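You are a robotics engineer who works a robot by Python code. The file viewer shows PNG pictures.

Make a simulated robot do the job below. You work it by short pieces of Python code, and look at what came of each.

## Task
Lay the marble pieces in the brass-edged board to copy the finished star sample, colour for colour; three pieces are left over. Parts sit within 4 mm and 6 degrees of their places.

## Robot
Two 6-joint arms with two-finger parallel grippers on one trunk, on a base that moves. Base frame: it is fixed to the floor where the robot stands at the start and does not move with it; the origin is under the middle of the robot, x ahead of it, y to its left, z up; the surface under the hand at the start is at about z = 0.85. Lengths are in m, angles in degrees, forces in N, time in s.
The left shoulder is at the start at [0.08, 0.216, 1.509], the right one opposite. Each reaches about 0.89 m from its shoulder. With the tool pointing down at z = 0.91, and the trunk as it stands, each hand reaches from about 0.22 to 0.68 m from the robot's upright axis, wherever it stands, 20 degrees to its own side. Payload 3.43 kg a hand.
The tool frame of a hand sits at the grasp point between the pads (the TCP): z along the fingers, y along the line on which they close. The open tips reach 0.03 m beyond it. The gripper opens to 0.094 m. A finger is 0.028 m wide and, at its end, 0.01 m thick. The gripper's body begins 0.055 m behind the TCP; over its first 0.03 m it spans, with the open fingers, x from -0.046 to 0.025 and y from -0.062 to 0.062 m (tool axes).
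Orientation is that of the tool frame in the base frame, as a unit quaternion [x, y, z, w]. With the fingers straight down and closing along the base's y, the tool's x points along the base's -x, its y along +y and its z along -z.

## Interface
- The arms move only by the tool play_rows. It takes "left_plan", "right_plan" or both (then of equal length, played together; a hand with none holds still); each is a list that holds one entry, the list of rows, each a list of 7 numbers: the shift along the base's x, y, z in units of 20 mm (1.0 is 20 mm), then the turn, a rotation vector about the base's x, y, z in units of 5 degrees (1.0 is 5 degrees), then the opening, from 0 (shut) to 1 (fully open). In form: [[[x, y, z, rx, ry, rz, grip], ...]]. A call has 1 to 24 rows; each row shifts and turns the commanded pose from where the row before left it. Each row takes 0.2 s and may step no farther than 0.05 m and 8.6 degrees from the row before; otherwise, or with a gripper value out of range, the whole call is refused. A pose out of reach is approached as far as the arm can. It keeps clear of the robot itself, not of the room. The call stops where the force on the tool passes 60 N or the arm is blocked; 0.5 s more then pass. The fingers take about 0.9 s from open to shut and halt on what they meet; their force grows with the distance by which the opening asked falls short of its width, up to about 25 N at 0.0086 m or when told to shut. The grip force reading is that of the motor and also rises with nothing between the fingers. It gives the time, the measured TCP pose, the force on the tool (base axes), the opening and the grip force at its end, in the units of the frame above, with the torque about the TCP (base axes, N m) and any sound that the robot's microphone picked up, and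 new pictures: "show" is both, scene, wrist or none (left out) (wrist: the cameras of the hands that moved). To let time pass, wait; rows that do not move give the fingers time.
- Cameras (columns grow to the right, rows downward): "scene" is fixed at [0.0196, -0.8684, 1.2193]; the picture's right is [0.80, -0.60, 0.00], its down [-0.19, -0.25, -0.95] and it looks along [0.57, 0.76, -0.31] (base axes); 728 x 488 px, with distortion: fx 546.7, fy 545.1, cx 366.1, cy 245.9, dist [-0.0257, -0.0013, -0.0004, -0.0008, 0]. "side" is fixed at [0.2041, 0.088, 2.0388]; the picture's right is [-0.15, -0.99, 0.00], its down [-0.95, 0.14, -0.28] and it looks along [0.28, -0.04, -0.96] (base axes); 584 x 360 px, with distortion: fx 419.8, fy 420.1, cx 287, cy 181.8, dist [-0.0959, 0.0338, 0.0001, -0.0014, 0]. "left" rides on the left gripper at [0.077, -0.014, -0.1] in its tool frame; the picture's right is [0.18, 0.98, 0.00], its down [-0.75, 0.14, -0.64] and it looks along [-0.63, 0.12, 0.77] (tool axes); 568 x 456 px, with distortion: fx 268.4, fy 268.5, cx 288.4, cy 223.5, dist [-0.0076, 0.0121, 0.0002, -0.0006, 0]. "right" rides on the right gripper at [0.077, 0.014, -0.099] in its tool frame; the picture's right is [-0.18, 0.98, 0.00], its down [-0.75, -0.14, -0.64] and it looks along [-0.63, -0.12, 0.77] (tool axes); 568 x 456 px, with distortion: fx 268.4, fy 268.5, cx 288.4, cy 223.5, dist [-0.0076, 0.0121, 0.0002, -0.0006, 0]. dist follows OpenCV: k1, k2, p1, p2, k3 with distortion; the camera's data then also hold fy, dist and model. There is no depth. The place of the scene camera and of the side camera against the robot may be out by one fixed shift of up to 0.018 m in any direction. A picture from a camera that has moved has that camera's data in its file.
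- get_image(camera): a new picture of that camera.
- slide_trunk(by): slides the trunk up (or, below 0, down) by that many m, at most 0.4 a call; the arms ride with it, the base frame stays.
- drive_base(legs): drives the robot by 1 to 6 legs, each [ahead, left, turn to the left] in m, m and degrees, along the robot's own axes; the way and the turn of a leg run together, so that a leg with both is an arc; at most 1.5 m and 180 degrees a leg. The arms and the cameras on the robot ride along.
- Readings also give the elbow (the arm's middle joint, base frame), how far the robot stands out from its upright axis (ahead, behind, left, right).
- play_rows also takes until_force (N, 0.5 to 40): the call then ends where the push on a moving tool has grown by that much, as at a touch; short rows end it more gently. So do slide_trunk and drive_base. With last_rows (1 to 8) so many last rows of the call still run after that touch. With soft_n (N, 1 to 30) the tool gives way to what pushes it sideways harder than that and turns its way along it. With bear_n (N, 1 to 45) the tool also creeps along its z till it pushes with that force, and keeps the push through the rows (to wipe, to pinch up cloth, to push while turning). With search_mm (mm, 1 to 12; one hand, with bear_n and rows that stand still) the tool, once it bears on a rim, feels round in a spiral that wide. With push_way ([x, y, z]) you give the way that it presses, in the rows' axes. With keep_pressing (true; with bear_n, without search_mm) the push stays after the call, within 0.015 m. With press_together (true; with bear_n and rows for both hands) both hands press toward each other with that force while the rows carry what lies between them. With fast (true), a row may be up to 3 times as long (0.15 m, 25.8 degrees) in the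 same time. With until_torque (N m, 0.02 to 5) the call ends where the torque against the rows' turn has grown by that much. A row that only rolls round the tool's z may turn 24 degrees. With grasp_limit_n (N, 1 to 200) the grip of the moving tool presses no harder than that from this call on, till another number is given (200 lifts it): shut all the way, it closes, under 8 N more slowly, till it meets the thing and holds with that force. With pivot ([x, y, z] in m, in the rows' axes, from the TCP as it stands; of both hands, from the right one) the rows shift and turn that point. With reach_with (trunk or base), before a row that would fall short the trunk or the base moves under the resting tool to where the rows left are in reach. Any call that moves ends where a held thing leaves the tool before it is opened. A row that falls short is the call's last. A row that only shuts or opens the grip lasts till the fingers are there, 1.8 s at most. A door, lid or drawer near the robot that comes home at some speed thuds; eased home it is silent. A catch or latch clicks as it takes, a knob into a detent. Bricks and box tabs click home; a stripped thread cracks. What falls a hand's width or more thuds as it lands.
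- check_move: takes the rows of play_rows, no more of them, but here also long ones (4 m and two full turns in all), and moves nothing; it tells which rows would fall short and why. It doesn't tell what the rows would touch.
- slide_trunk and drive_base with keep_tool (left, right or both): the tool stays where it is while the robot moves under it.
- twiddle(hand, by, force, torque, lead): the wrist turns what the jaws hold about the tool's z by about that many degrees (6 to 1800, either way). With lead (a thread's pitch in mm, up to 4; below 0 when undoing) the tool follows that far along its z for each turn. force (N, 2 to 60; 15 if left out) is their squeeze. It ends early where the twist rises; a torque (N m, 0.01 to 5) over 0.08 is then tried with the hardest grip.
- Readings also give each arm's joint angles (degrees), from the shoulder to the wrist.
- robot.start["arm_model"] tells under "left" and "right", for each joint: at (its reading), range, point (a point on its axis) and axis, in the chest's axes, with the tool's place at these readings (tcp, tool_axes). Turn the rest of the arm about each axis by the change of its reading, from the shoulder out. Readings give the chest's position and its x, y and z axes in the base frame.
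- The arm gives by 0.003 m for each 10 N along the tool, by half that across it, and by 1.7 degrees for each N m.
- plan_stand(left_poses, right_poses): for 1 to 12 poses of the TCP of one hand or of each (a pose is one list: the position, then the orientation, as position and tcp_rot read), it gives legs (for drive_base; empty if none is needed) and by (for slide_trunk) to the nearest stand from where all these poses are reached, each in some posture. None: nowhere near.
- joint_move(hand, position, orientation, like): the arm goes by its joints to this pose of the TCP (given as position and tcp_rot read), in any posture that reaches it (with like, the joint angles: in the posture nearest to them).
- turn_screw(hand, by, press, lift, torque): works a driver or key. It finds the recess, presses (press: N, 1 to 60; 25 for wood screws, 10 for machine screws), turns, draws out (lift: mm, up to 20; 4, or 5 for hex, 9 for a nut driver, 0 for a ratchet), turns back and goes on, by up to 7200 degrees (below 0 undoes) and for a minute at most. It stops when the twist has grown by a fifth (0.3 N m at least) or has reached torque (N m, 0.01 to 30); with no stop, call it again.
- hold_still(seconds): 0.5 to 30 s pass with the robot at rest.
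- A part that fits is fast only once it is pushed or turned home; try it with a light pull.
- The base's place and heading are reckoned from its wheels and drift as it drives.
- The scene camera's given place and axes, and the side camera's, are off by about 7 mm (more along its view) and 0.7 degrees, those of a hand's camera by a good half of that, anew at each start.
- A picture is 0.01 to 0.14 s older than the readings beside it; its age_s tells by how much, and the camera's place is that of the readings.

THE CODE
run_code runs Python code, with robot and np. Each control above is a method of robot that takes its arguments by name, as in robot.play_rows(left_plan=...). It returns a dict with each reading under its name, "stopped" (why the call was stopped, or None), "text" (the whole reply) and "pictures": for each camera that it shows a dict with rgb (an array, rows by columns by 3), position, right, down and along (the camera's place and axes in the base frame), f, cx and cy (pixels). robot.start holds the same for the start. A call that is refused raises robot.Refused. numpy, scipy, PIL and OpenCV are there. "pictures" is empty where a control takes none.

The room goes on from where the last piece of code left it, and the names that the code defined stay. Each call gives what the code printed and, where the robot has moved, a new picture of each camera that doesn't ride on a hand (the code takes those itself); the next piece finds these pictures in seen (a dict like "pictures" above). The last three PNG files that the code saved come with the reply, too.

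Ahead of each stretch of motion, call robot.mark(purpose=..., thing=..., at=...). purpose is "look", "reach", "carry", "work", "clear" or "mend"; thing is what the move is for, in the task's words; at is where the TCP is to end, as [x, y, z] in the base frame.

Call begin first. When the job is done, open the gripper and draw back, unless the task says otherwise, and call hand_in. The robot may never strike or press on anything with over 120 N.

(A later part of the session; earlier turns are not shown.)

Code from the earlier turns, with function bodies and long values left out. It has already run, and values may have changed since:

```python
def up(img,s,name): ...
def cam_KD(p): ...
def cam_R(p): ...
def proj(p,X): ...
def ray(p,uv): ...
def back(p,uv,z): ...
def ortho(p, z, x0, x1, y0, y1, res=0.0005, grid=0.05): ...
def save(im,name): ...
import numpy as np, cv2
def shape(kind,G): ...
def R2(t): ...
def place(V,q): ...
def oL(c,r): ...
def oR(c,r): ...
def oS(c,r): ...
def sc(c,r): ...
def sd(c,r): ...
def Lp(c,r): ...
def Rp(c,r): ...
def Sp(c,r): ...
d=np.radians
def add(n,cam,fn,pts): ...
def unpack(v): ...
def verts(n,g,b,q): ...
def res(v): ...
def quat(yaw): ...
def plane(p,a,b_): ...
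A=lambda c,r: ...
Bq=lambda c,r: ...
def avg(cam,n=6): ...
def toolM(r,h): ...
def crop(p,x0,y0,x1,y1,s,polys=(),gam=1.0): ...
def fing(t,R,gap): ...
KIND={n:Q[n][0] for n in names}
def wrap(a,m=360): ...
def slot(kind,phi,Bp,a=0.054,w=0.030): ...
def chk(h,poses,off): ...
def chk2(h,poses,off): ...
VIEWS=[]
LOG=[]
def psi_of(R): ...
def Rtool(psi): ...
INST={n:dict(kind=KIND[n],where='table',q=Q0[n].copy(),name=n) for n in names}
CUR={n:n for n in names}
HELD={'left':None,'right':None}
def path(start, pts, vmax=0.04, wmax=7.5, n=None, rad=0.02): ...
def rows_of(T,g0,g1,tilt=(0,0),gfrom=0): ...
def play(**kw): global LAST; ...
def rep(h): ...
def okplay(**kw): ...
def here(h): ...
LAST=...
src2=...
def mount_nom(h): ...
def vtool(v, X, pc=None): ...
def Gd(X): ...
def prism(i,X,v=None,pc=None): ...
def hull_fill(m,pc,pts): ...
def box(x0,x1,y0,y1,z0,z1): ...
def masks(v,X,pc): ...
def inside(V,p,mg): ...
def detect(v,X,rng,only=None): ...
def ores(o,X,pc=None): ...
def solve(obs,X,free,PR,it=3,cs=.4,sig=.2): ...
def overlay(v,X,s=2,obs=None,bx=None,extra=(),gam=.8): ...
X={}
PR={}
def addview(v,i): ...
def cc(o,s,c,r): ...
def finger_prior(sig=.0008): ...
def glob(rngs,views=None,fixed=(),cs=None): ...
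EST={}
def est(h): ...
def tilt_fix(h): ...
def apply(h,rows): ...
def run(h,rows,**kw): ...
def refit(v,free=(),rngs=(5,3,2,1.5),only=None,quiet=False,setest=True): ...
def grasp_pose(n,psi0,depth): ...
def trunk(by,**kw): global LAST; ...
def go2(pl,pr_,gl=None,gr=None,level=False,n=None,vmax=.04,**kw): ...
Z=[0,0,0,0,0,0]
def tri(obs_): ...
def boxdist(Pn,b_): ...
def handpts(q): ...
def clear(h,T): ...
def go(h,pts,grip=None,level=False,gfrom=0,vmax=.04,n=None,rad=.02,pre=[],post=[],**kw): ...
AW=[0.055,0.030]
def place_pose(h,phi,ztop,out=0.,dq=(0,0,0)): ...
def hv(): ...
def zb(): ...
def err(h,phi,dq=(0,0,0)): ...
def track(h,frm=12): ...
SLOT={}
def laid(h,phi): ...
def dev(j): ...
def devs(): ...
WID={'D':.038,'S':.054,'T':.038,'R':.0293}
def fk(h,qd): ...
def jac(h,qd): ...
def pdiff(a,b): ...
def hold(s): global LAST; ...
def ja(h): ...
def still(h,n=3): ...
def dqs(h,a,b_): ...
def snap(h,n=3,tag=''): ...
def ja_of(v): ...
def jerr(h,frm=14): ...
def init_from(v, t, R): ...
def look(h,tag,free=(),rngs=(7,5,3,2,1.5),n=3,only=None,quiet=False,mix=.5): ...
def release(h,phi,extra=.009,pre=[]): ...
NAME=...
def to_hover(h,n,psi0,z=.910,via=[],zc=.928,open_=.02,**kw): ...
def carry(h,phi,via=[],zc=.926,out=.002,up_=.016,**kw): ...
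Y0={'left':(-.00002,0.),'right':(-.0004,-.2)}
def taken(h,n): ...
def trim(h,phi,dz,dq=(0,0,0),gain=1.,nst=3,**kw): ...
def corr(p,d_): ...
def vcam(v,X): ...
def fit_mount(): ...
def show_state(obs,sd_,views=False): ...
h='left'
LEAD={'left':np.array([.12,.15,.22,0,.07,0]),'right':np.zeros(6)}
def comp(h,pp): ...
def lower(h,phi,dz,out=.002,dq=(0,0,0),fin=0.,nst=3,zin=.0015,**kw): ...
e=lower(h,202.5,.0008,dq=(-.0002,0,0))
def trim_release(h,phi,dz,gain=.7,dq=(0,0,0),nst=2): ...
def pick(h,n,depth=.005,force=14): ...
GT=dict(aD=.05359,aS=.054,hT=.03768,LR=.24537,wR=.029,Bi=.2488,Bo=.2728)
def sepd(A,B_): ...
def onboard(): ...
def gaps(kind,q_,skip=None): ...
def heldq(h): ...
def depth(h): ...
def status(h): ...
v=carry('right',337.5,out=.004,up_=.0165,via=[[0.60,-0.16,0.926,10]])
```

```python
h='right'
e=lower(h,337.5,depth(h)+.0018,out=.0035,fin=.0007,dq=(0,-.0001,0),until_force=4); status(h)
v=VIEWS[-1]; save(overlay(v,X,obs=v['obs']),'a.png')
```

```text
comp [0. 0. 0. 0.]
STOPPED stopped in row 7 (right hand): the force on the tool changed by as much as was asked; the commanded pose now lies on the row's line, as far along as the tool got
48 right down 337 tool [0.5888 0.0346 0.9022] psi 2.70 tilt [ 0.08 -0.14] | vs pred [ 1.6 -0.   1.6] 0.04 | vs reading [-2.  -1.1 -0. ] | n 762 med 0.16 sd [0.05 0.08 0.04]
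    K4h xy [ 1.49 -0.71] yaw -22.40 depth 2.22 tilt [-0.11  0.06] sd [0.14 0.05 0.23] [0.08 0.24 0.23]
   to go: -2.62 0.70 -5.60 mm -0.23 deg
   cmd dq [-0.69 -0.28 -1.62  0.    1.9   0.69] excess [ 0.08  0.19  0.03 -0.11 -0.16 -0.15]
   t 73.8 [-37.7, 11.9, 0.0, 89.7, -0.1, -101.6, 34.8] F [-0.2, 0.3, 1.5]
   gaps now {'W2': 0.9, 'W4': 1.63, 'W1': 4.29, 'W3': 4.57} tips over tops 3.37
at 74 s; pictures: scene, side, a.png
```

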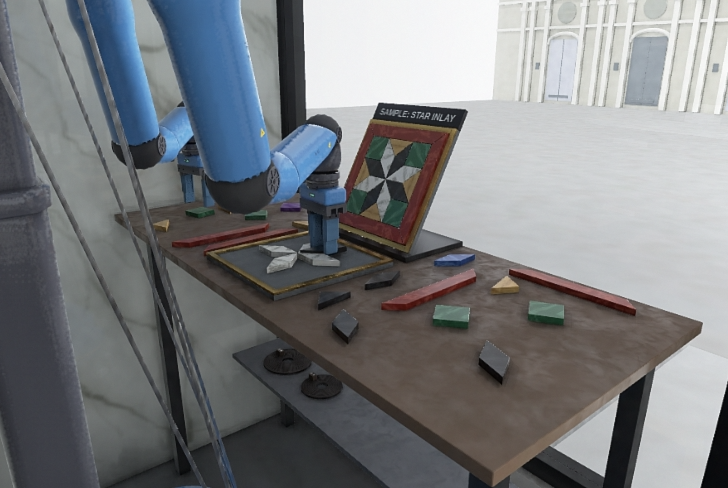

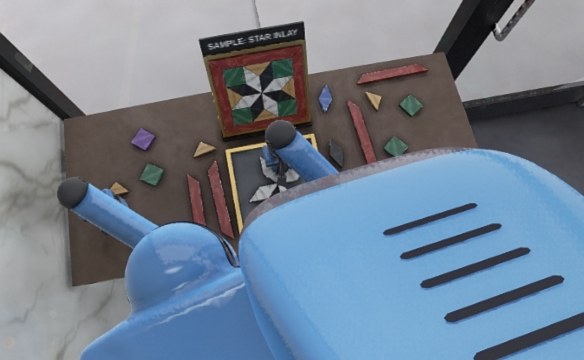

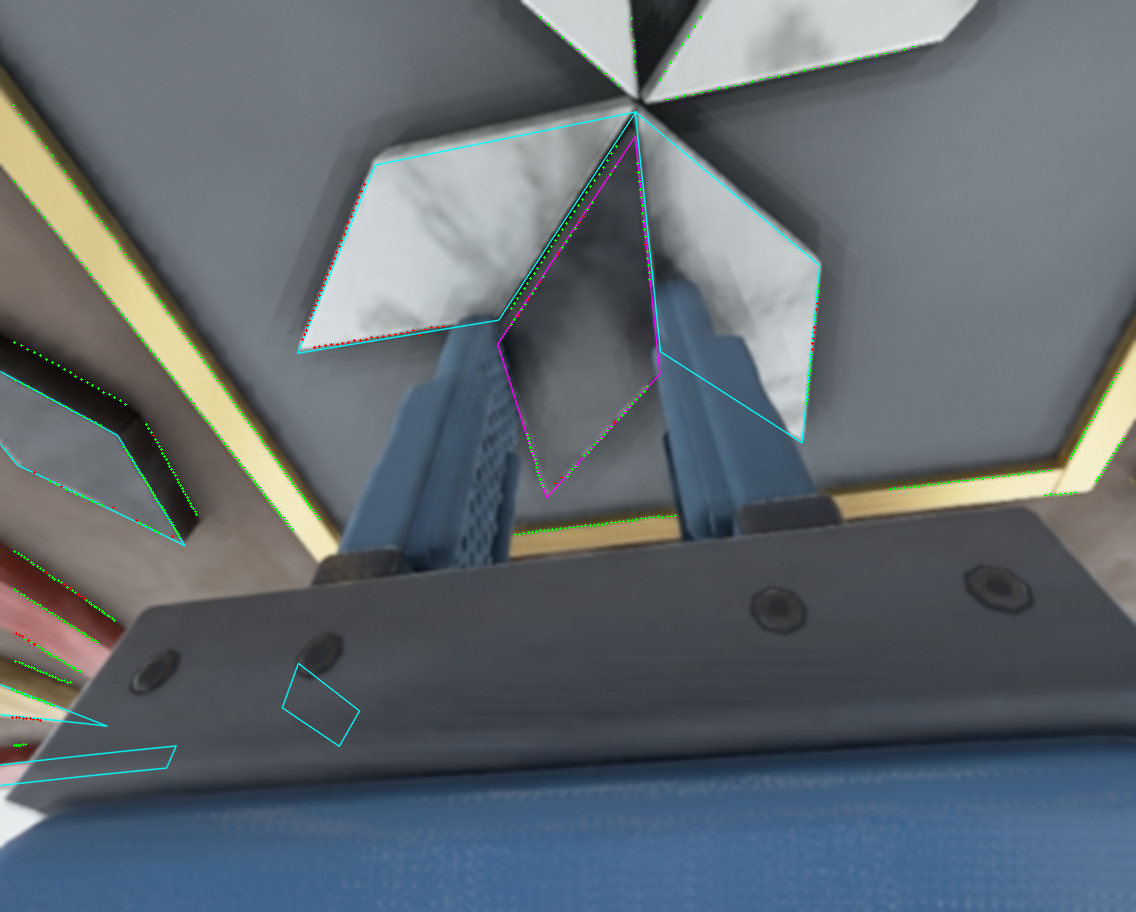

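```python
def renew(js,sg=(.0012,.0012,1.5)):
    # pieces that may have moved get a new instance from now on
    out=[]
    for j in js:
        n=INST[j]['name']; k=n+'b'+str(sum(1 for i in INST if i.startswith(n+'b')))
        INST[k]=dict(INST[j]); CUR[n]=k; SLOT[k]=SLOT[j]; X[k]=X[j].copy(); PR[k]=(X[j].copy(),np.array([sg[0],sg[1],d(sg[2])])); out.append(k)
    return out
def revis(v): v['vis']=[i for i in CUR.values() if INST[i]['where']!='hand']
v=VIEWS[48]; nw=renew(['W4b','W2b']); revis(v)
PR['K4h']=(np.r_[.001,-.00035,d(-22.62),-.03+.0024,0,0],np.array([.0002,.0001,d(.1),.0003,d(.2),d(.2)]))
refit(v,['K4h']+nw,rngs=(4,3,2,1.5)); devs(); status('right'); err('right',337.5)
save(overlay(v,X,obs=v['obs'],s=4,bx=(130,0,450,270)),'a.png'); save(crop(vcam(v,X),130,0,450,270,4,gam=.7),'b.png')
print(LOG[-1][1]['text'])
```

```text
48 right down 337 tool [0.5888 0.0346 0.9022] psi 2.69 tilt [ 0.06 -0.14] | vs pred [ 1.5 -0.   1.6] 0.03 | vs reading [-2.  -1.1  0. ] | n 790 med 0.12 sd [0.05 0.08 0.04]
    K4h xy [ 1.26 -0.63] yaw -22.47 depth 2.36 tilt [-0.05 -0.01] sd [0.12 0.05 0.19] [0.07 0.19 0.19]
W1@112 (0.3,-0.2) -0.4°; W3@202 (0.2,0.3) 0.2°; W4@292 (-1.1,0.4) 0.0°; W2@22 (-0.7,-0.6) 0.4°
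   gaps now {'W1': 4.06, 'W3': 4.3, 'W4': 2.43, 'W2': 1.05} tips over tops 3.42
   to go: -2.36 0.74 -5.78 mm -0.14 deg
t: 73.8
left_position: [0.5183, 0.538, 0.9103]
left_tcp_rot: [-0.137, 0.991, 0.0, 0.001]
left_force: [0.7, 0.2, -0.1]
left_ft_torque: [-0.02, 0.03, 0.0]
left_finger_gap: 0.0742
left_gripper_force: 0.0
left_joint angles: [51.4, 11.7, 0.0, 91.3, 0.0, -102.9, -35.4]
left_elbow: [0.319, 0.2904, 1.0799]
right_position: [0.5908, 0.0357, 0.9022]
right_tcp_rot: [-0.024, 1.0, -0.001, 0.0]
right_force: [-0.2, 0.3, 1.5]
right_ft_torque: [0.0, 0.0, 0.02]
right_finger_gap: 0.0373
right_gripper_force: 14.7
right_joint angles: [-37.7, 11.9, 0.0, 89.7, -0.1, -101.6, 34.8]
right_elbow: [0.338, -0.1597, 1.0776]
right joints allow a turn about the tool's z of: [130.0, -200.0]
trunk travel left (down, up): [-0.758, 0.082]
robot x, y, heading: [0.168, -0.0106, -0.1]
stands out: [0.473, 0.34, 0.604, 0.315]
chest position: [0.1701, -0.0111, 1.4263]
chest axes: [[1.0, -0.0027, -0.0001], [0.0027, 1.0, -0.0001], [0.0001, 0.0001, 1.0]]
stopped in row 7 (right hand): the force on the tool changed by as much as was asked; the commanded pose now lies on the row's line, as far along as the tool got
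at 74 s; pictures: a.png, b.png
```

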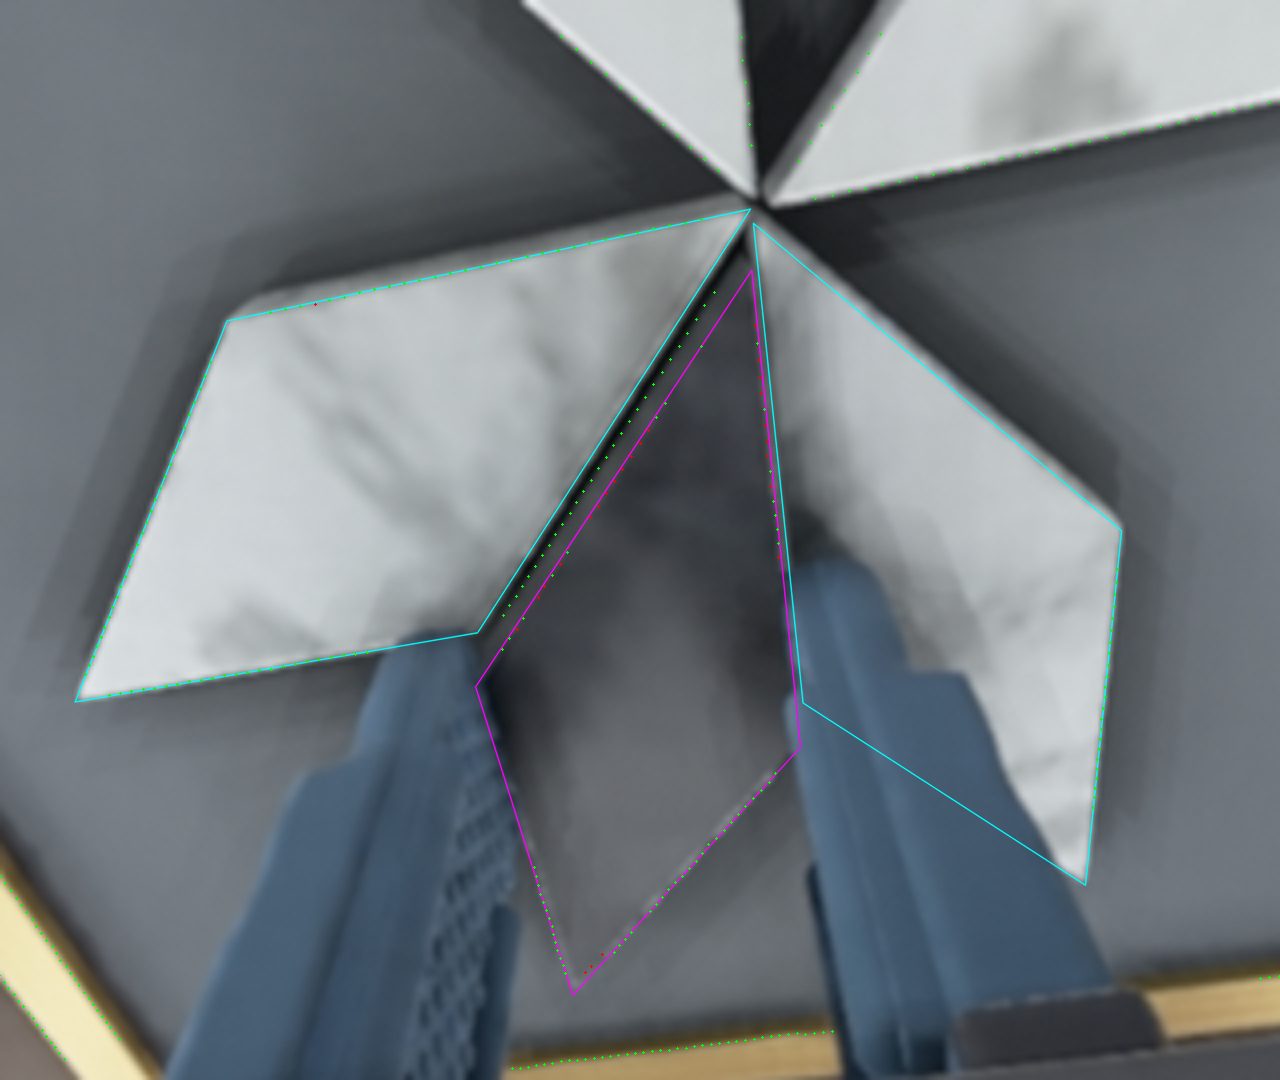

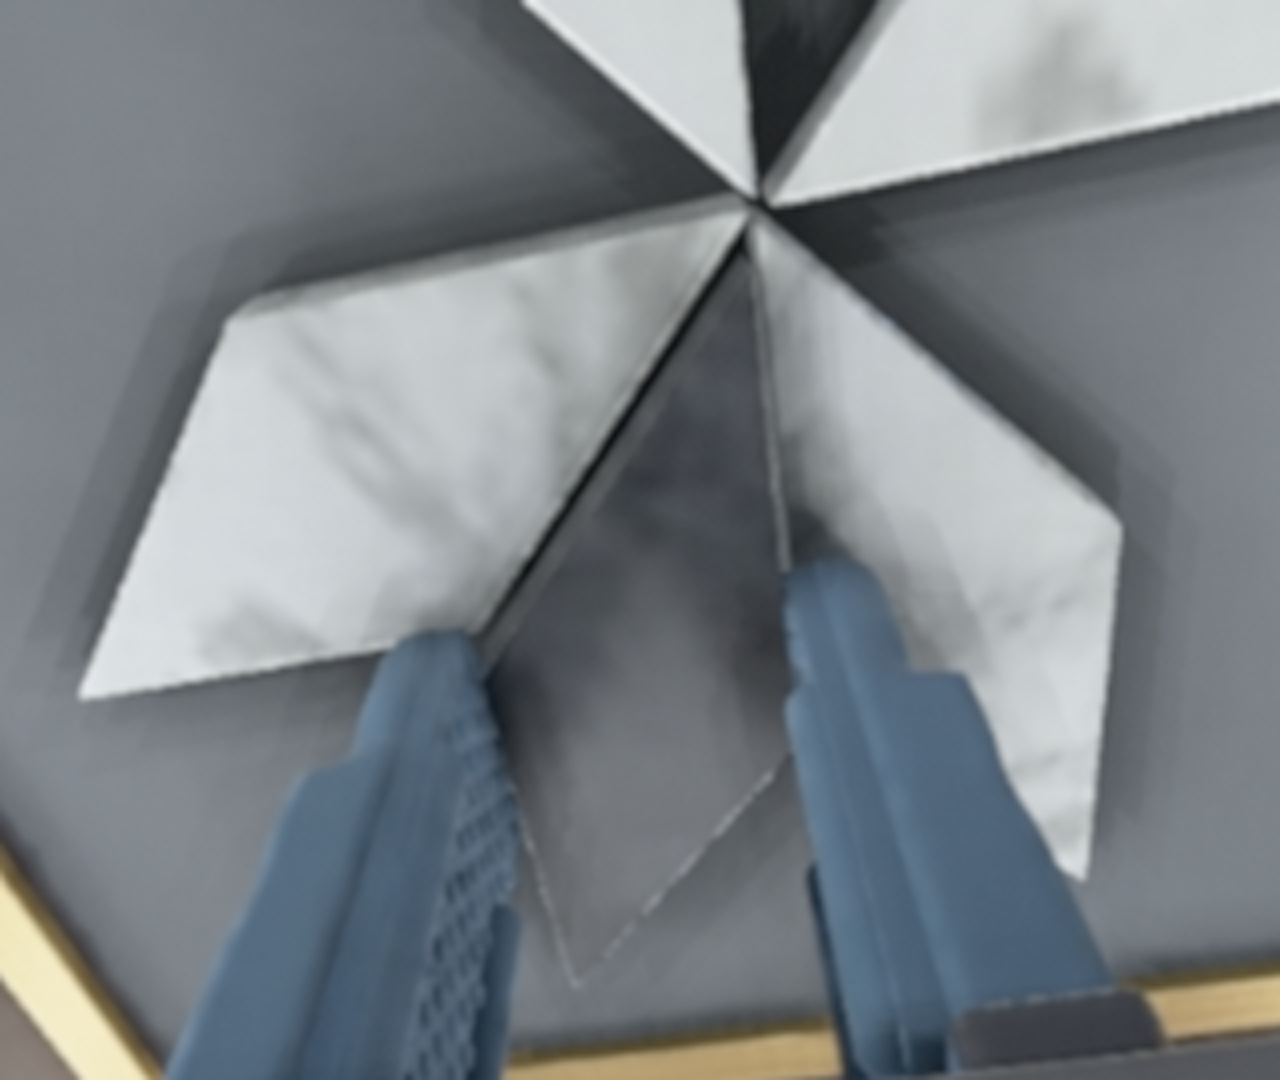

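```python
TIP=.0035
def status(h): print('   gaps now',gaps(INST[HELD[h]]['kind'],heldq(h)),'real tip clearance %.2f'%((EST[h][0][2]-.03-TIP-zb())*1000))
h='right'; a=48; e=est(h); pp=place_pose(h,337.5,zb()+depth(h)+TIP+.0018,out=.0003,dq=(0,-.0001,0))
go(h,[np.r_[e[:2],pp[2]+.0003,e[3]],pp],n=4,rad=.0006,post=still(h,2))
v=look(h,'trim 337',['K4h']); err(h,337.5); dqs(h,a,v['id']); ja(h); status(h)
```

```text
49 right trim 337 tool [0.5876 0.0345 0.9042] psi 2.68 tilt [ 0.07 -0.12] | vs pred [ 0.9 -0.6  0.1] 0.14 | vs reading [-1.8 -0.2 -0.1] | n 821 med 0.13 sd [0.05 0.08 0.03]
    K4h xy [ 1.41 -0.6 ] yaw -22.51 depth 2.27 tilt [-0.06  0.03] sd [0.1  0.06 0.19] [0.07 0.19 0.18]
   to go: -1.38 0.80 -7.64 mm -0.10 deg
   cmd dq [-0.23 -0.18  0.58 -0.   -0.4   0.37] excess [ 0.15  0.05 -0.06  0.01  0.02 -0.29]
   t 75.0 [-37.7, 11.7, 0.0, 90.3, -0.1, -102.0, 34.9] F [-0.8, 0.3, -0.7]
   gaps now {'W1': 3.09, 'W3': 3.6, 'W4': 1.76, 'W2': 1.02} real tip clearance 1.87
at 75 s; pictures: scene, side
```

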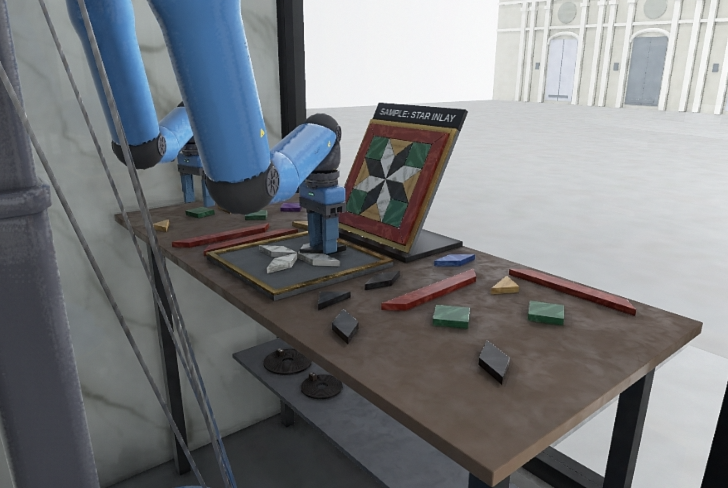

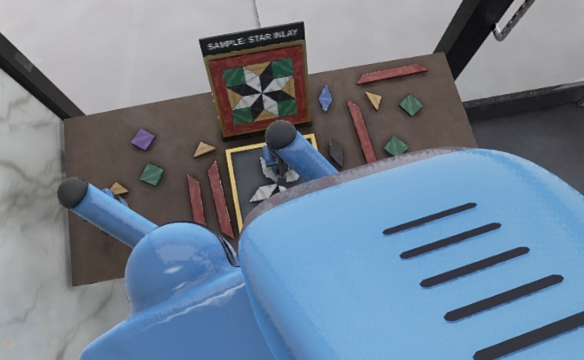

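```python
h='right'
v=trim_release(h,337.5,depth(h)+TIP+.0017,gain=.85,dq=(0,-.0001,0)); devs(); ja(h)
save(overlay(v,X,obs=v['obs'],s=4,bx=(130,0,450,270)),'a.png'); save(crop(vcam(v,X),130,0,450,270,4,gam=.7),'b.png')
```

```text
before [ 0.23 -0.27  0.01]
50 right let go K4b tool [0.5855 0.0356 0.9038] psi 2.70 tilt [ 0.09 -0.11] | vs pred [-1.   0.5 -0.2] 0.10 | vs reading [-1.4 -0.3 -0.1] | n 753 med 0.13 sd [0.05 0.08 0.03]
after [0.04 0.08 0.27]
   cmd dq [-0.16 -0.09  0.1  -0.   -0.01  0.24] excess [-0.14 -0.08  0.07 -0.    0.04  0.03]
W1@112 (0.3,-0.2) -0.4°; W3@202 (0.2,0.3) 0.2°; W4@292 (-1.1,0.4) 0.0°; W2@22 (-0.7,-0.6) 0.4°; K4@337 (0.0,0.1) 0.3°
   t 76.5 [-38.0, 11.6, 0.0, 90.4, -0.1, -102.0, 35.1] F [-0.4, 1.0, 0.1]
at 77 s; pictures: scene, side, a.png, b.png
```

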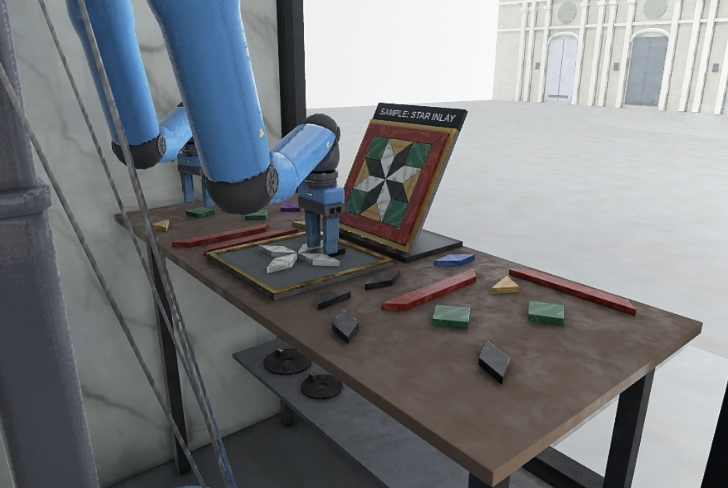

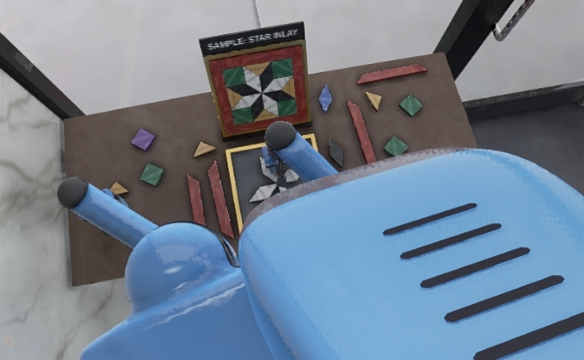

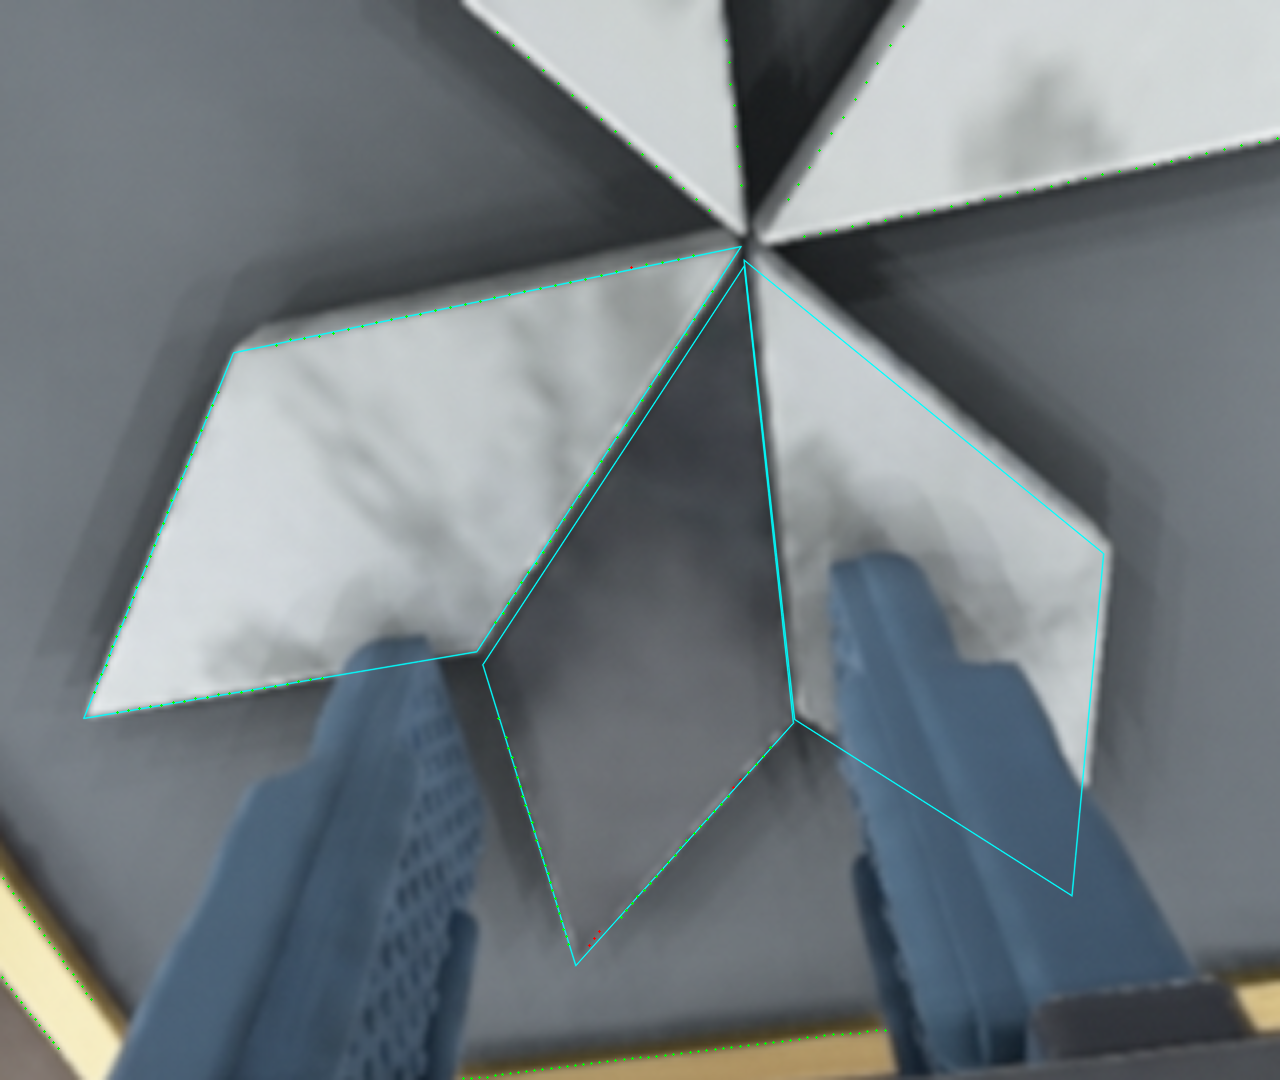

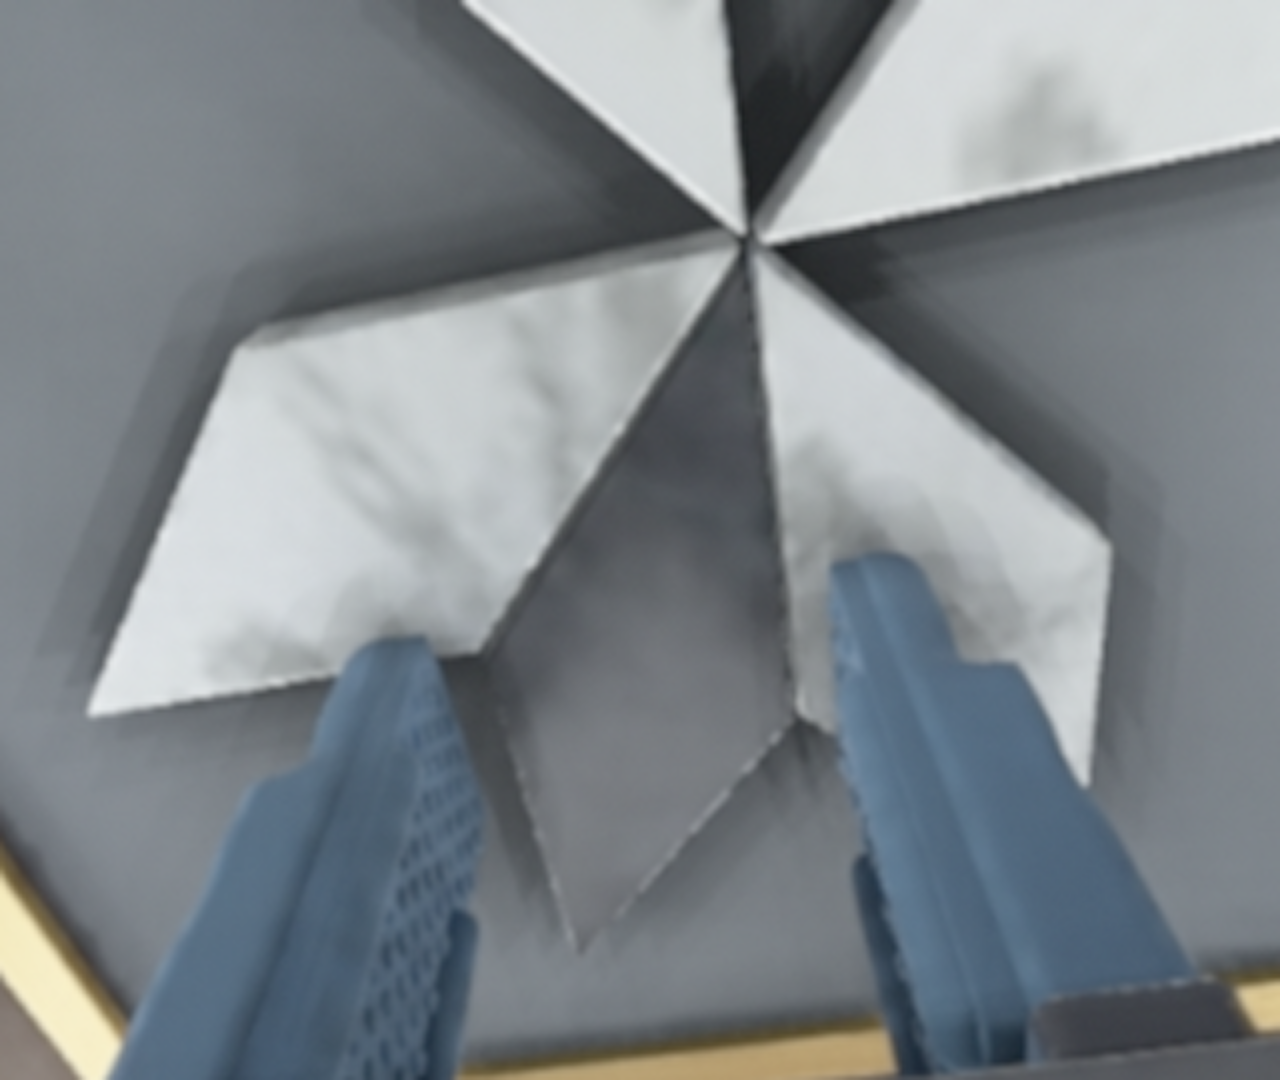

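```python
old="                ok=(w.max(1)>0)&(g1>7)\n"
new="""                ok=(w.max(1)>0)&(g1>7)
                if wh!='rim' and lev==0 and i[0] in 'KGR':
                    Lu=pr.mean(2); rd=np.full(Lu.shape,-99.); rd[:,5:-5]=Lu[:,5:-5]-np.maximum(Lu[:,:-10],Lu[:,10:])
                    rd[np.abs(ss[None,:]-sp[:,None])>1.4]=-99; jr=rd.argmax(1); isr=rd.max(1)>2.5
                    sp=np.where(isr,ss[jr]+.15,sp)
"""
dsrc=src2[src2.index('def detect'):src2.index('def ores')]; assert old in dsrc
dsrc=dsrc.replace(old,new).replace("ss=np.arange(-rng-1,rng+1.01,.25)","ss=np.arange(-rng-2.5,rng+2.51,.25)").replace("(uv[:,0]>6)&(uv[:,0]<W-7)&(uv[:,1]>6)&(uv[:,1]<H-7)","(uv[:,0]>8)&(uv[:,0]<W-9)&(uv[:,1]>8)&(uv[:,1]<H-9)")
exec(dsrc)
def neigh(j,lim=2.5):
    g_=gaps(INST[j]['kind'],X[j],skip=j); return [CUR[n] for n,x in g_.items() if n!='rim' and x<lim]
v=VIEWS[50]; nw=renew(['W2b1','W4b1'],(.0008,.0008,1)); revis(v); X['K4b'][:2]+=[-.0008,.0002]; PR['K4b']=(X['K4b'].copy(),np.array([.0005,.0005,d(.7)]))
refit(v,['K4b']+nw,rngs=(4,3,2,1.5)); devs()
save(overlay(v,X,obs=v['obs'],s=4,bx=(130,0,450,270)),'a.png')
def release(h,phi,extra=.009,pre=[]):
    k=INST[HELD[h]]['kind']; x=X[HELD[h]].copy()
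    if not pre: robot.mark(purpose='clear',thing='laid marble piece',at=(est(h)[:3]+[0,0,.03]).tolist())
    run(h,pre+[Z+[(WID[k]+extra)/.094]]); j=laid(h,phi); nb=renew(neigh(j),(.0006,.0006,.8))
    v=look(h,'let go '+j,[j]+nb,rngs=(6,4,3),quiet=True)
    t,R=EST[h]; p=R@np.diag([-1.,1,-1])@np.array([x[0],x[1],x[3]])+t; PR[j]=(np.r_[p[:2],x[2]+d(psi_of(R))],np.array([.0005,.0005,d(.7)]))
    X[j]=PR[j][0].copy(); print('by hand',np.round(dev(j),2)); refit(v,[j]+nb,rngs=(4,3,2,1.5)); print('after',np.round(dev(j),2)); return v
to_hover('right','K1',33); v=pick('right','K1',depth=.0025); save(overlay(v,X,obs=v['obs'],s=3,bx=(100,30,470,330)),'b.png')
```

```text
50 right let go K4b tool [0.5855 0.0356 0.9038] psi 2.71 tilt [ 0.09 -0.12] | vs pred [-0.9  0.6 -0.2] 0.11 | vs reading [-1.4 -0.3 -0.1] | n 747 med 0.13 sd [0.05 0.08 0.04]
W1@112 (0.3,-0.2) -0.4°; W3@202 (0.2,0.3) 0.2°; K4@337 (-1.1,0.2) 0.6°; W2@22 (-0.7,0.2) 0.3°; W4@292 (-1.1,0.5) -0.0°
51 right over K1 tool [ 0.611  -0.1348  0.9074] psi 32.50 tilt [-0.13 -0.04] | vs pred [ 0.2  0.7 -2.6] -0.12 | vs reading [-0.6 -0.6  1.1] | n 729 med 0.24 sd [0.11 0.16 0.07]
   grasp delta [-0.0009 -0.0006 -0.0233  0.2911]
52 right shut K1 tool [ 0.6098 -0.1358  0.8883] psi 32.35 tilt [-0.09 -0.11] | vs pred [-0.3 -0.5  1.7] -0.44 | vs reading [-2.  -0.5 -1. ] | n 687 med 0.25 sd [0.1  0.14 0.07]
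    K1h xy [ 0.42 -0.35] yaw -22.40 depth 0.55 tilt [0.04 0.09] sd [0.16 0.06 0.31] [0.09 0.24 0.24]
   gap 0.0375 grip 12.1 depth by tool z 0.80
at 81 s; pictures: scene, side, a.png, b.png
```

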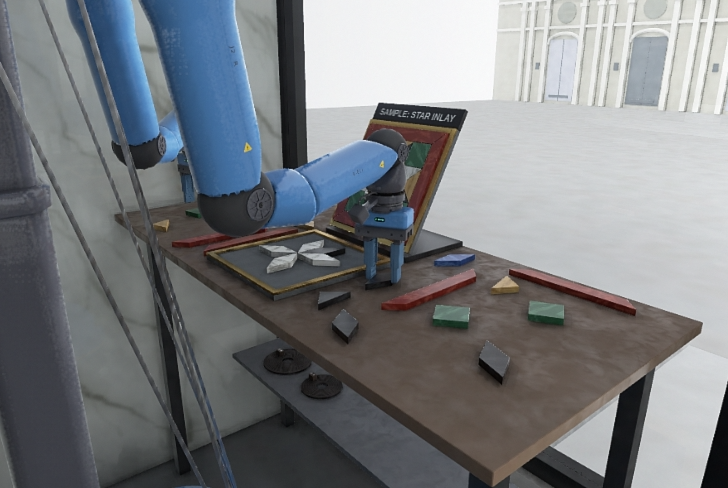

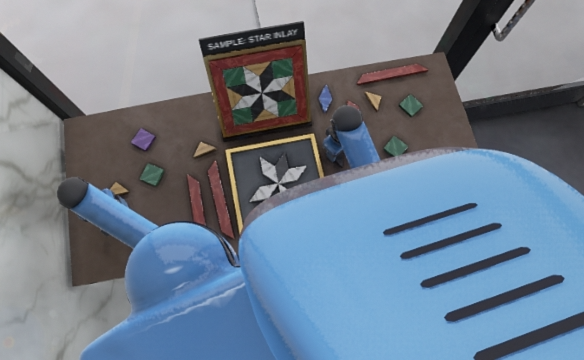

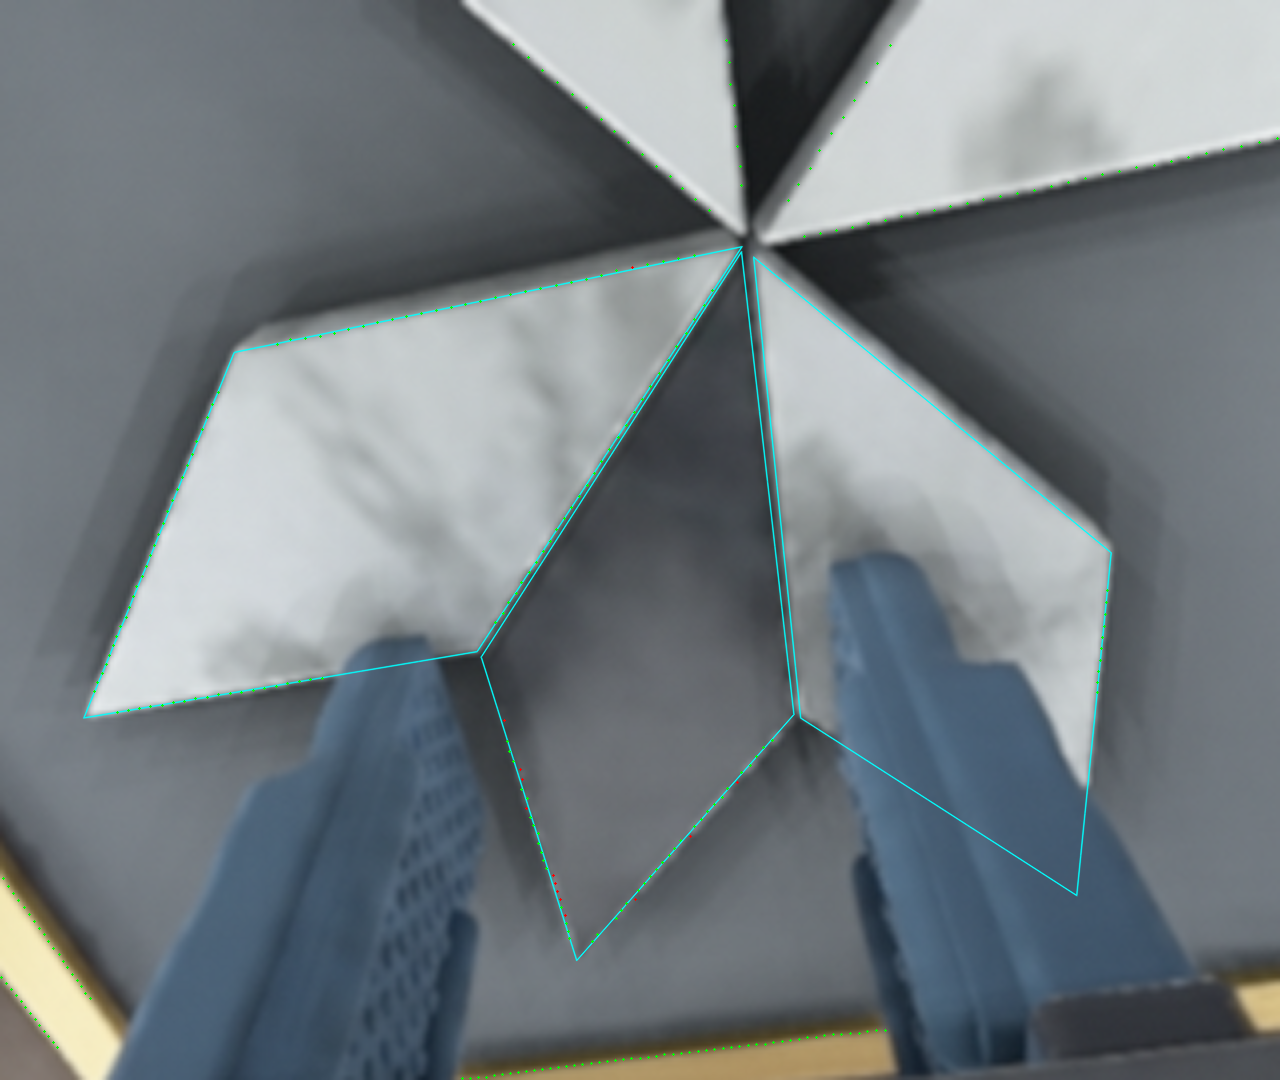

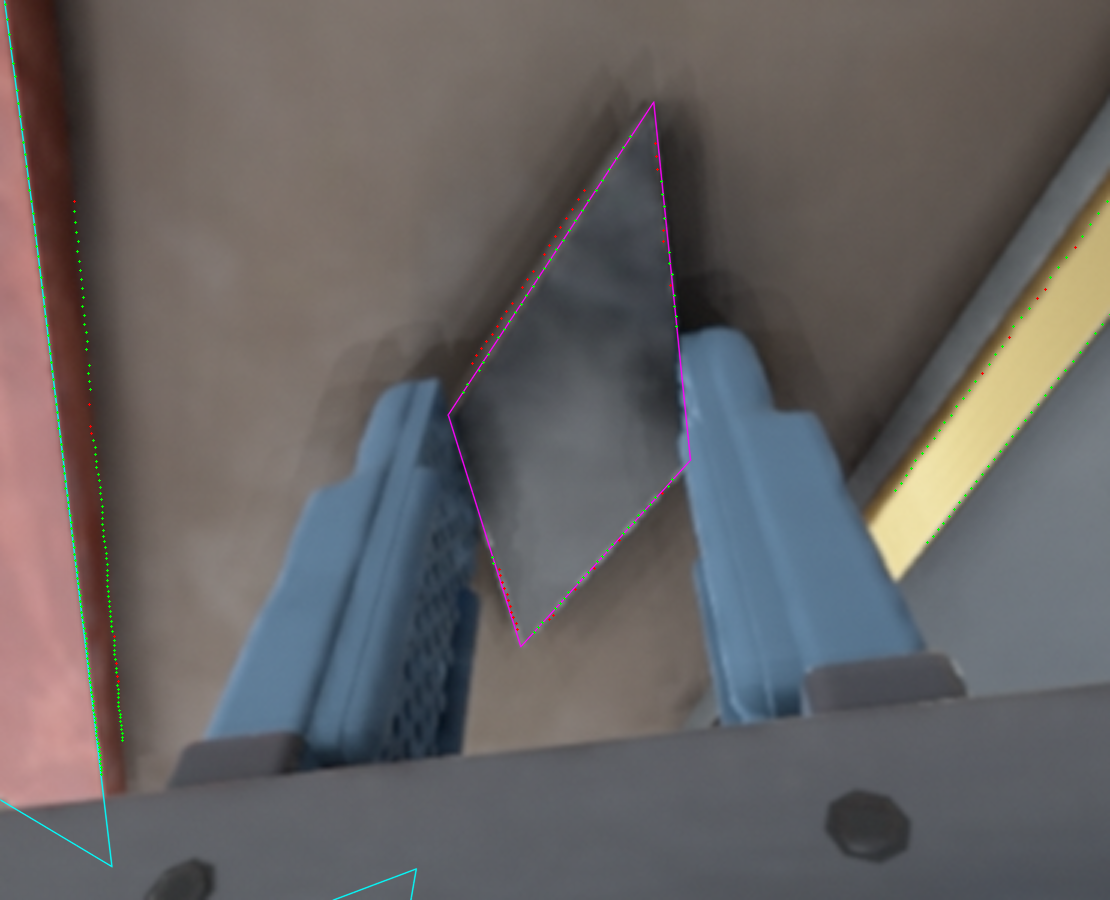

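```python
v=carry('right',157.5,out=.004,up_=.017); status('right'); print(gaps('D',slot('D',157.5,X['B'],*AW)))
save(overlay(v,X,obs=v['obs']),'a.png')
jerr('right',25); jerr('left',20)
```

```text
53 right over 157 tool [0.4869 0.0702 0.9155] psi 2.70 tilt [0.49 0.18] | vs pred [-1.1 -0.9  0.2] 0.22 | vs reading [-2.7 -0.4 -0.9] | n 931 med 0.17 sd [0.09 0.1  0.04]
    K1h xy [ 1.29 -0.39] yaw -22.51 depth -0.13 tilt [-0.    0.27] sd [0.13 0.07 0.26] [0.09 0.24 0.22]
   to go: 3.98 -0.49 -16.55 mm -0.12 deg
   gaps now {'W1': 2.78, 'W3': 1.39, 'K4': 2.13, 'W2': 4.45, 'W4': 4.26} real tip clearance 13.18
{'W1': 0.77, 'W3': 0.54, 'K4': 1.25, 'W2': 1.26, 'W4': 1.21}
25 over 292     [ 0.83 -0.08 -0.29 -0.17 -0.39 -0.15] joint [-0.11 -0.03 -0.02 -0.38  0.26  0.17] [-36.8, 5.7, 0.0, 99.0, -0.4, -104.5, 79.1]
26 over 292 +   [ 0.07 -0.06 -1.05 -0.13 -0.39 -0.14] joint [-0.17 -0.15 -0.01 -0.35  0.39  0.22] [-36.8, 5.7, 0.0, 99.1, -0.4, -104.5, 79.0]
27 over 292 +   [ 0.17  0.02 -1.04 -0.15 -0.39 -0.14] joint [-0.17 -0.13 -0.04 -0.36  0.38  0.22] [-36.8, 5.7, 0.0, 99.1, -0.4, -104.5, 79.0]
28 down 292     [-0.22 -0.78  0.19 -0.26 -0.36 -0.03] joint [-0.15 -0.17  0.24 -0.44  0.06  0.09] [-36.8, 5.1, 0.0, 97.3, -0.4, -102.2, 78.7]
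29 trim 292     [-0.83 -1.4   0.23 -0.24 -0.32  0.06] joint [-0.11 -0.3   0.4  -0.4   0.01 -0.03] [-36.8, 5.2, 0.0, 97.1, -0.4, -102.1, 78.7]
30 trim 292 +   [-0.9   0.38  0.13 -0.12 -0.38  0.05] joint [-0.29 -0.21  0.27 -0.33  0.17  0.17] [-36.8, 5.2, 0.0, 97.1, -0.4, -102.1, 78.7]
31 trim 292 +   [-0.87  0.4   0.23 -0.11 -0.39  0.06] joint [-0.29 -0.21  0.3  -0.33  0.16  0.17] [-36.8, 5.2, 0.0, 97.1, -0.4, -102.1, 78.7]
32 let go W4b   [-0.76 -0.71 -0.49 -0.09 -0.18 -0.27] joint [-0.08 -0.22  0.18 -0.18  0.13  0.31] [-36.8, 5.4, 0.0, 96.5, -0.2, -101.8, 79.2]
33 over K4      [-1.95 -0.26 -2.02  0.39 -0.1  -0.17] joint [ 0.3  -0.2  -0.05  0.39  0.13 -0.08] [32.2, 23.7, 0.0, 74.0, 0.4, -97.7, -59.0]
45 over K4      [-2.03 -0.89 -1.97  0.37 -0.13 -0.19] joint [ 0.37 -0.17 -0.09  0.38  0.17 -0.13] [32.2, 23.6, 0.0, 74.1, 0.4, -97.7, -59.0]
46 shut K4      [-2.58  0.15  0.24 -0.25  0.08  0.13] joint [ 0.04 -0.47  0.78 -0.25 -0.24 -0.18] [31.7, 23.9, 0.0, 69.6, -0.2, -93.4, -58.6]
47 over 337     [-2.11 -2.59 -0.57 -0.09  0.03  0.07] joint [ 0.08 -0.48  0.55 -0.06 -0.15 -0.16] [-37.1, 12.0, 0.0, 91.3, 0.0, -103.4, 34.2]
48 down 337     [-0.58 -2.63  1.05 -0.14 -0.06  0.1 ] joint [ 0.16 -0.3   0.59 -0.15 -0.32 -0.29] [-37.7, 11.9, 0.0, 89.7, -0.1, -101.6, 34.8]
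49 trim 337     [ 0.37 -3.27  1.11 -0.12 -0.07  0.24] joint [ 0.31 -0.25  0.53 -0.14 -0.3  -0.58] [-37.7, 11.7, 0.0, 90.3, -0.1, -102.0, 34.9]
50 let go K4b   [-0.57 -2.71  0.86 -0.12 -0.09  0.35] joint [ 0.17 -0.32  0.59 -0.15 -0.27 -0.55] [-38.0, 11.6, 0.0, 90.4, -0.1, -102.0, 35.1]
51 over K1      [-0.35 -2.04 -1.69 -0.04  0.13  0.24] joint [ 0.28 -0.09 -0.2  -0.01  0.15 -0.52] [-14.3, 3.4, 0.0, 101.5, 0.1, -105.1, -18.4]
52 shut K1      [-0.65 -2.55  0.01 -0.11  0.09 -0.21] joint [ 0.31 -0.13  0.16 -0.08 -0.14 -0.12] [-14.3, 2.9, 0.0, 98.7, 0.0, -101.7, -18.3]
53 over 157     [-1.75 -3.42  0.24  0.18 -0.49  0.01] joint [-0.03 -0.83  1.04 -0.28  0.24 -0.06] [-51.4, 4.4, 0.0, 101.7, -0.2, -105.7, 48.4]
20 over 22      [-1.64 -1.91 -1.33  0.02  0.16 -0.14] joint [-0.36 -0.07 -0.16  0.04  0.07  0.22] [-21.3, 0.9, 0.0, 104.6, 0.0, -105.7, 23.5]
21 down 22      [ 0.06 -1.27 -1.44  0.03  0.18 -0.14] joint [-0.16  0.15 -0.43  0.03  0.11  0.03] [-20.8, 1.3, 0.0, 101.5, 0.0, -102.9, 23.5]
22 trim 22      [ 0.18 -1.07 -0.33  0.02  0.14 -0.2 ] joint [-0.13  0.16 -0.24  0.03 -0.06 -0.06] [-21.0, 1.1, 0.0, 101.8, 0.0, -103.0, 23.6]
23 let go W2b   [-0.55 -1.97 -0.59  0.03  0.15  0.32] joint [-0.31  0.11 -0.23  0.03 -0.03  0.63] [-21.1, 1.0, 0.0, 101.8, 0.0, -103.0, 24.3]
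24 over W1      [-0.18  0.65  0.6  -0.06  0.07  0.23] joint [ 0.08  0.05  0.02  0.04 -0.16  0.15] [13.2, 36.6, 0.0, 52.7, 0.1, -89.5, -39.2]
34 over W1      [ 0.13  0.82 -0.27 -0.04  0.09  0.28] joint [ 0.09  0.17 -0.35  0.02  0.08  0.19] [13.2, 36.6, 0.0, 52.6, 0.1, -89.4, -39.2]
35 shut W1      [ 0.24  0.52 -0.14  0.15 -0.33  0.23] joint [ 0.02 -0.24  0.41 -0.08  0.19  0.22] [12.9, 37.2, 0.0, 46.5, -0.1, -83.3, -38.9]
36 over 112     [-0.56  0.59 -0.26 -0.08  0.16  0.18] joint [ 0.16 -0.06  0.    0.13 -0.07  0.05] [-21.3, -10.3, 0.0, 116.2, 0.1, -106.0, -21.2]
37 down 112     [ 0.26 -0.19 -0.86 -0.06  0.16 -0.03] joint [ 0.06  0.1  -0.25  0.12  0.02 -0.07] [-21.6, -10.0, 0.0, 113.0, 0.1, -103.0, -20.9]
38 let go W1b   [ 0.16  0.01 -0.91 -0.05  0.2  -0.13] joint [ 0.1   0.1  -0.26  0.12 -0.01 -0.2 ] [-21.5, -10.1, 0.0, 113.1, 0.1, -103.0, -21.0]
39 over W3      [-0.39 -0.87 -0.8   0.05 -0.45  0.27] joint [ 0.1  -0.37  0.2   0.27  0.54  0.24] [41.1, -8.5, 0.0, 114.5, 0.3, -105.7, 17.5]
40 shut W3      [ 0.15 -1.54 -0.35  0.04  0.33  0.01] joint [-0.41 -0.02 -0.05 -0.25 -0.16  0.37] [40.8, -8.6, 0.0, 110.0, -0.2, -101.7, 17.2]
41 over 202     [-0.35 -0.39 -0.85  0.14 -0.03  0.13] joint [-0.19  0.   -0.16 -0.14  0.09  0.29] [-35.6, -8.6, 0.0, 114.8, -0.2, -106.2, 38.4]
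42 down 202     [-0.29 -0.72 -1.48  0.17 -0.04  0.24] joint [-0.26  0.04 -0.31 -0.17  0.19  0.46] [-35.5, -8.5, 0.0, 112.1, -0.2, -103.6, 38.3]
43 let go W3b   [ 0.41 -0.49 -0.7   0.17 -0.03  0.3 ] joint [-0.14  0.13 -0.25 -0.16  0.04  0.41] [-35.3, -8.5, 0.0, 112.1, -0.2, -103.6, 38.1]
44 over G2      [-0.72 -0.51 -0.41  0.1  -0.12  0.05] joint [ 0.05 -0.23  0.23  0.03  0.14  0.01] [51.5, 11.7, 0.0, 91.3, 0.0, -102.9, -35.5]
at 84 s; pictures: scene, side, a.png
```

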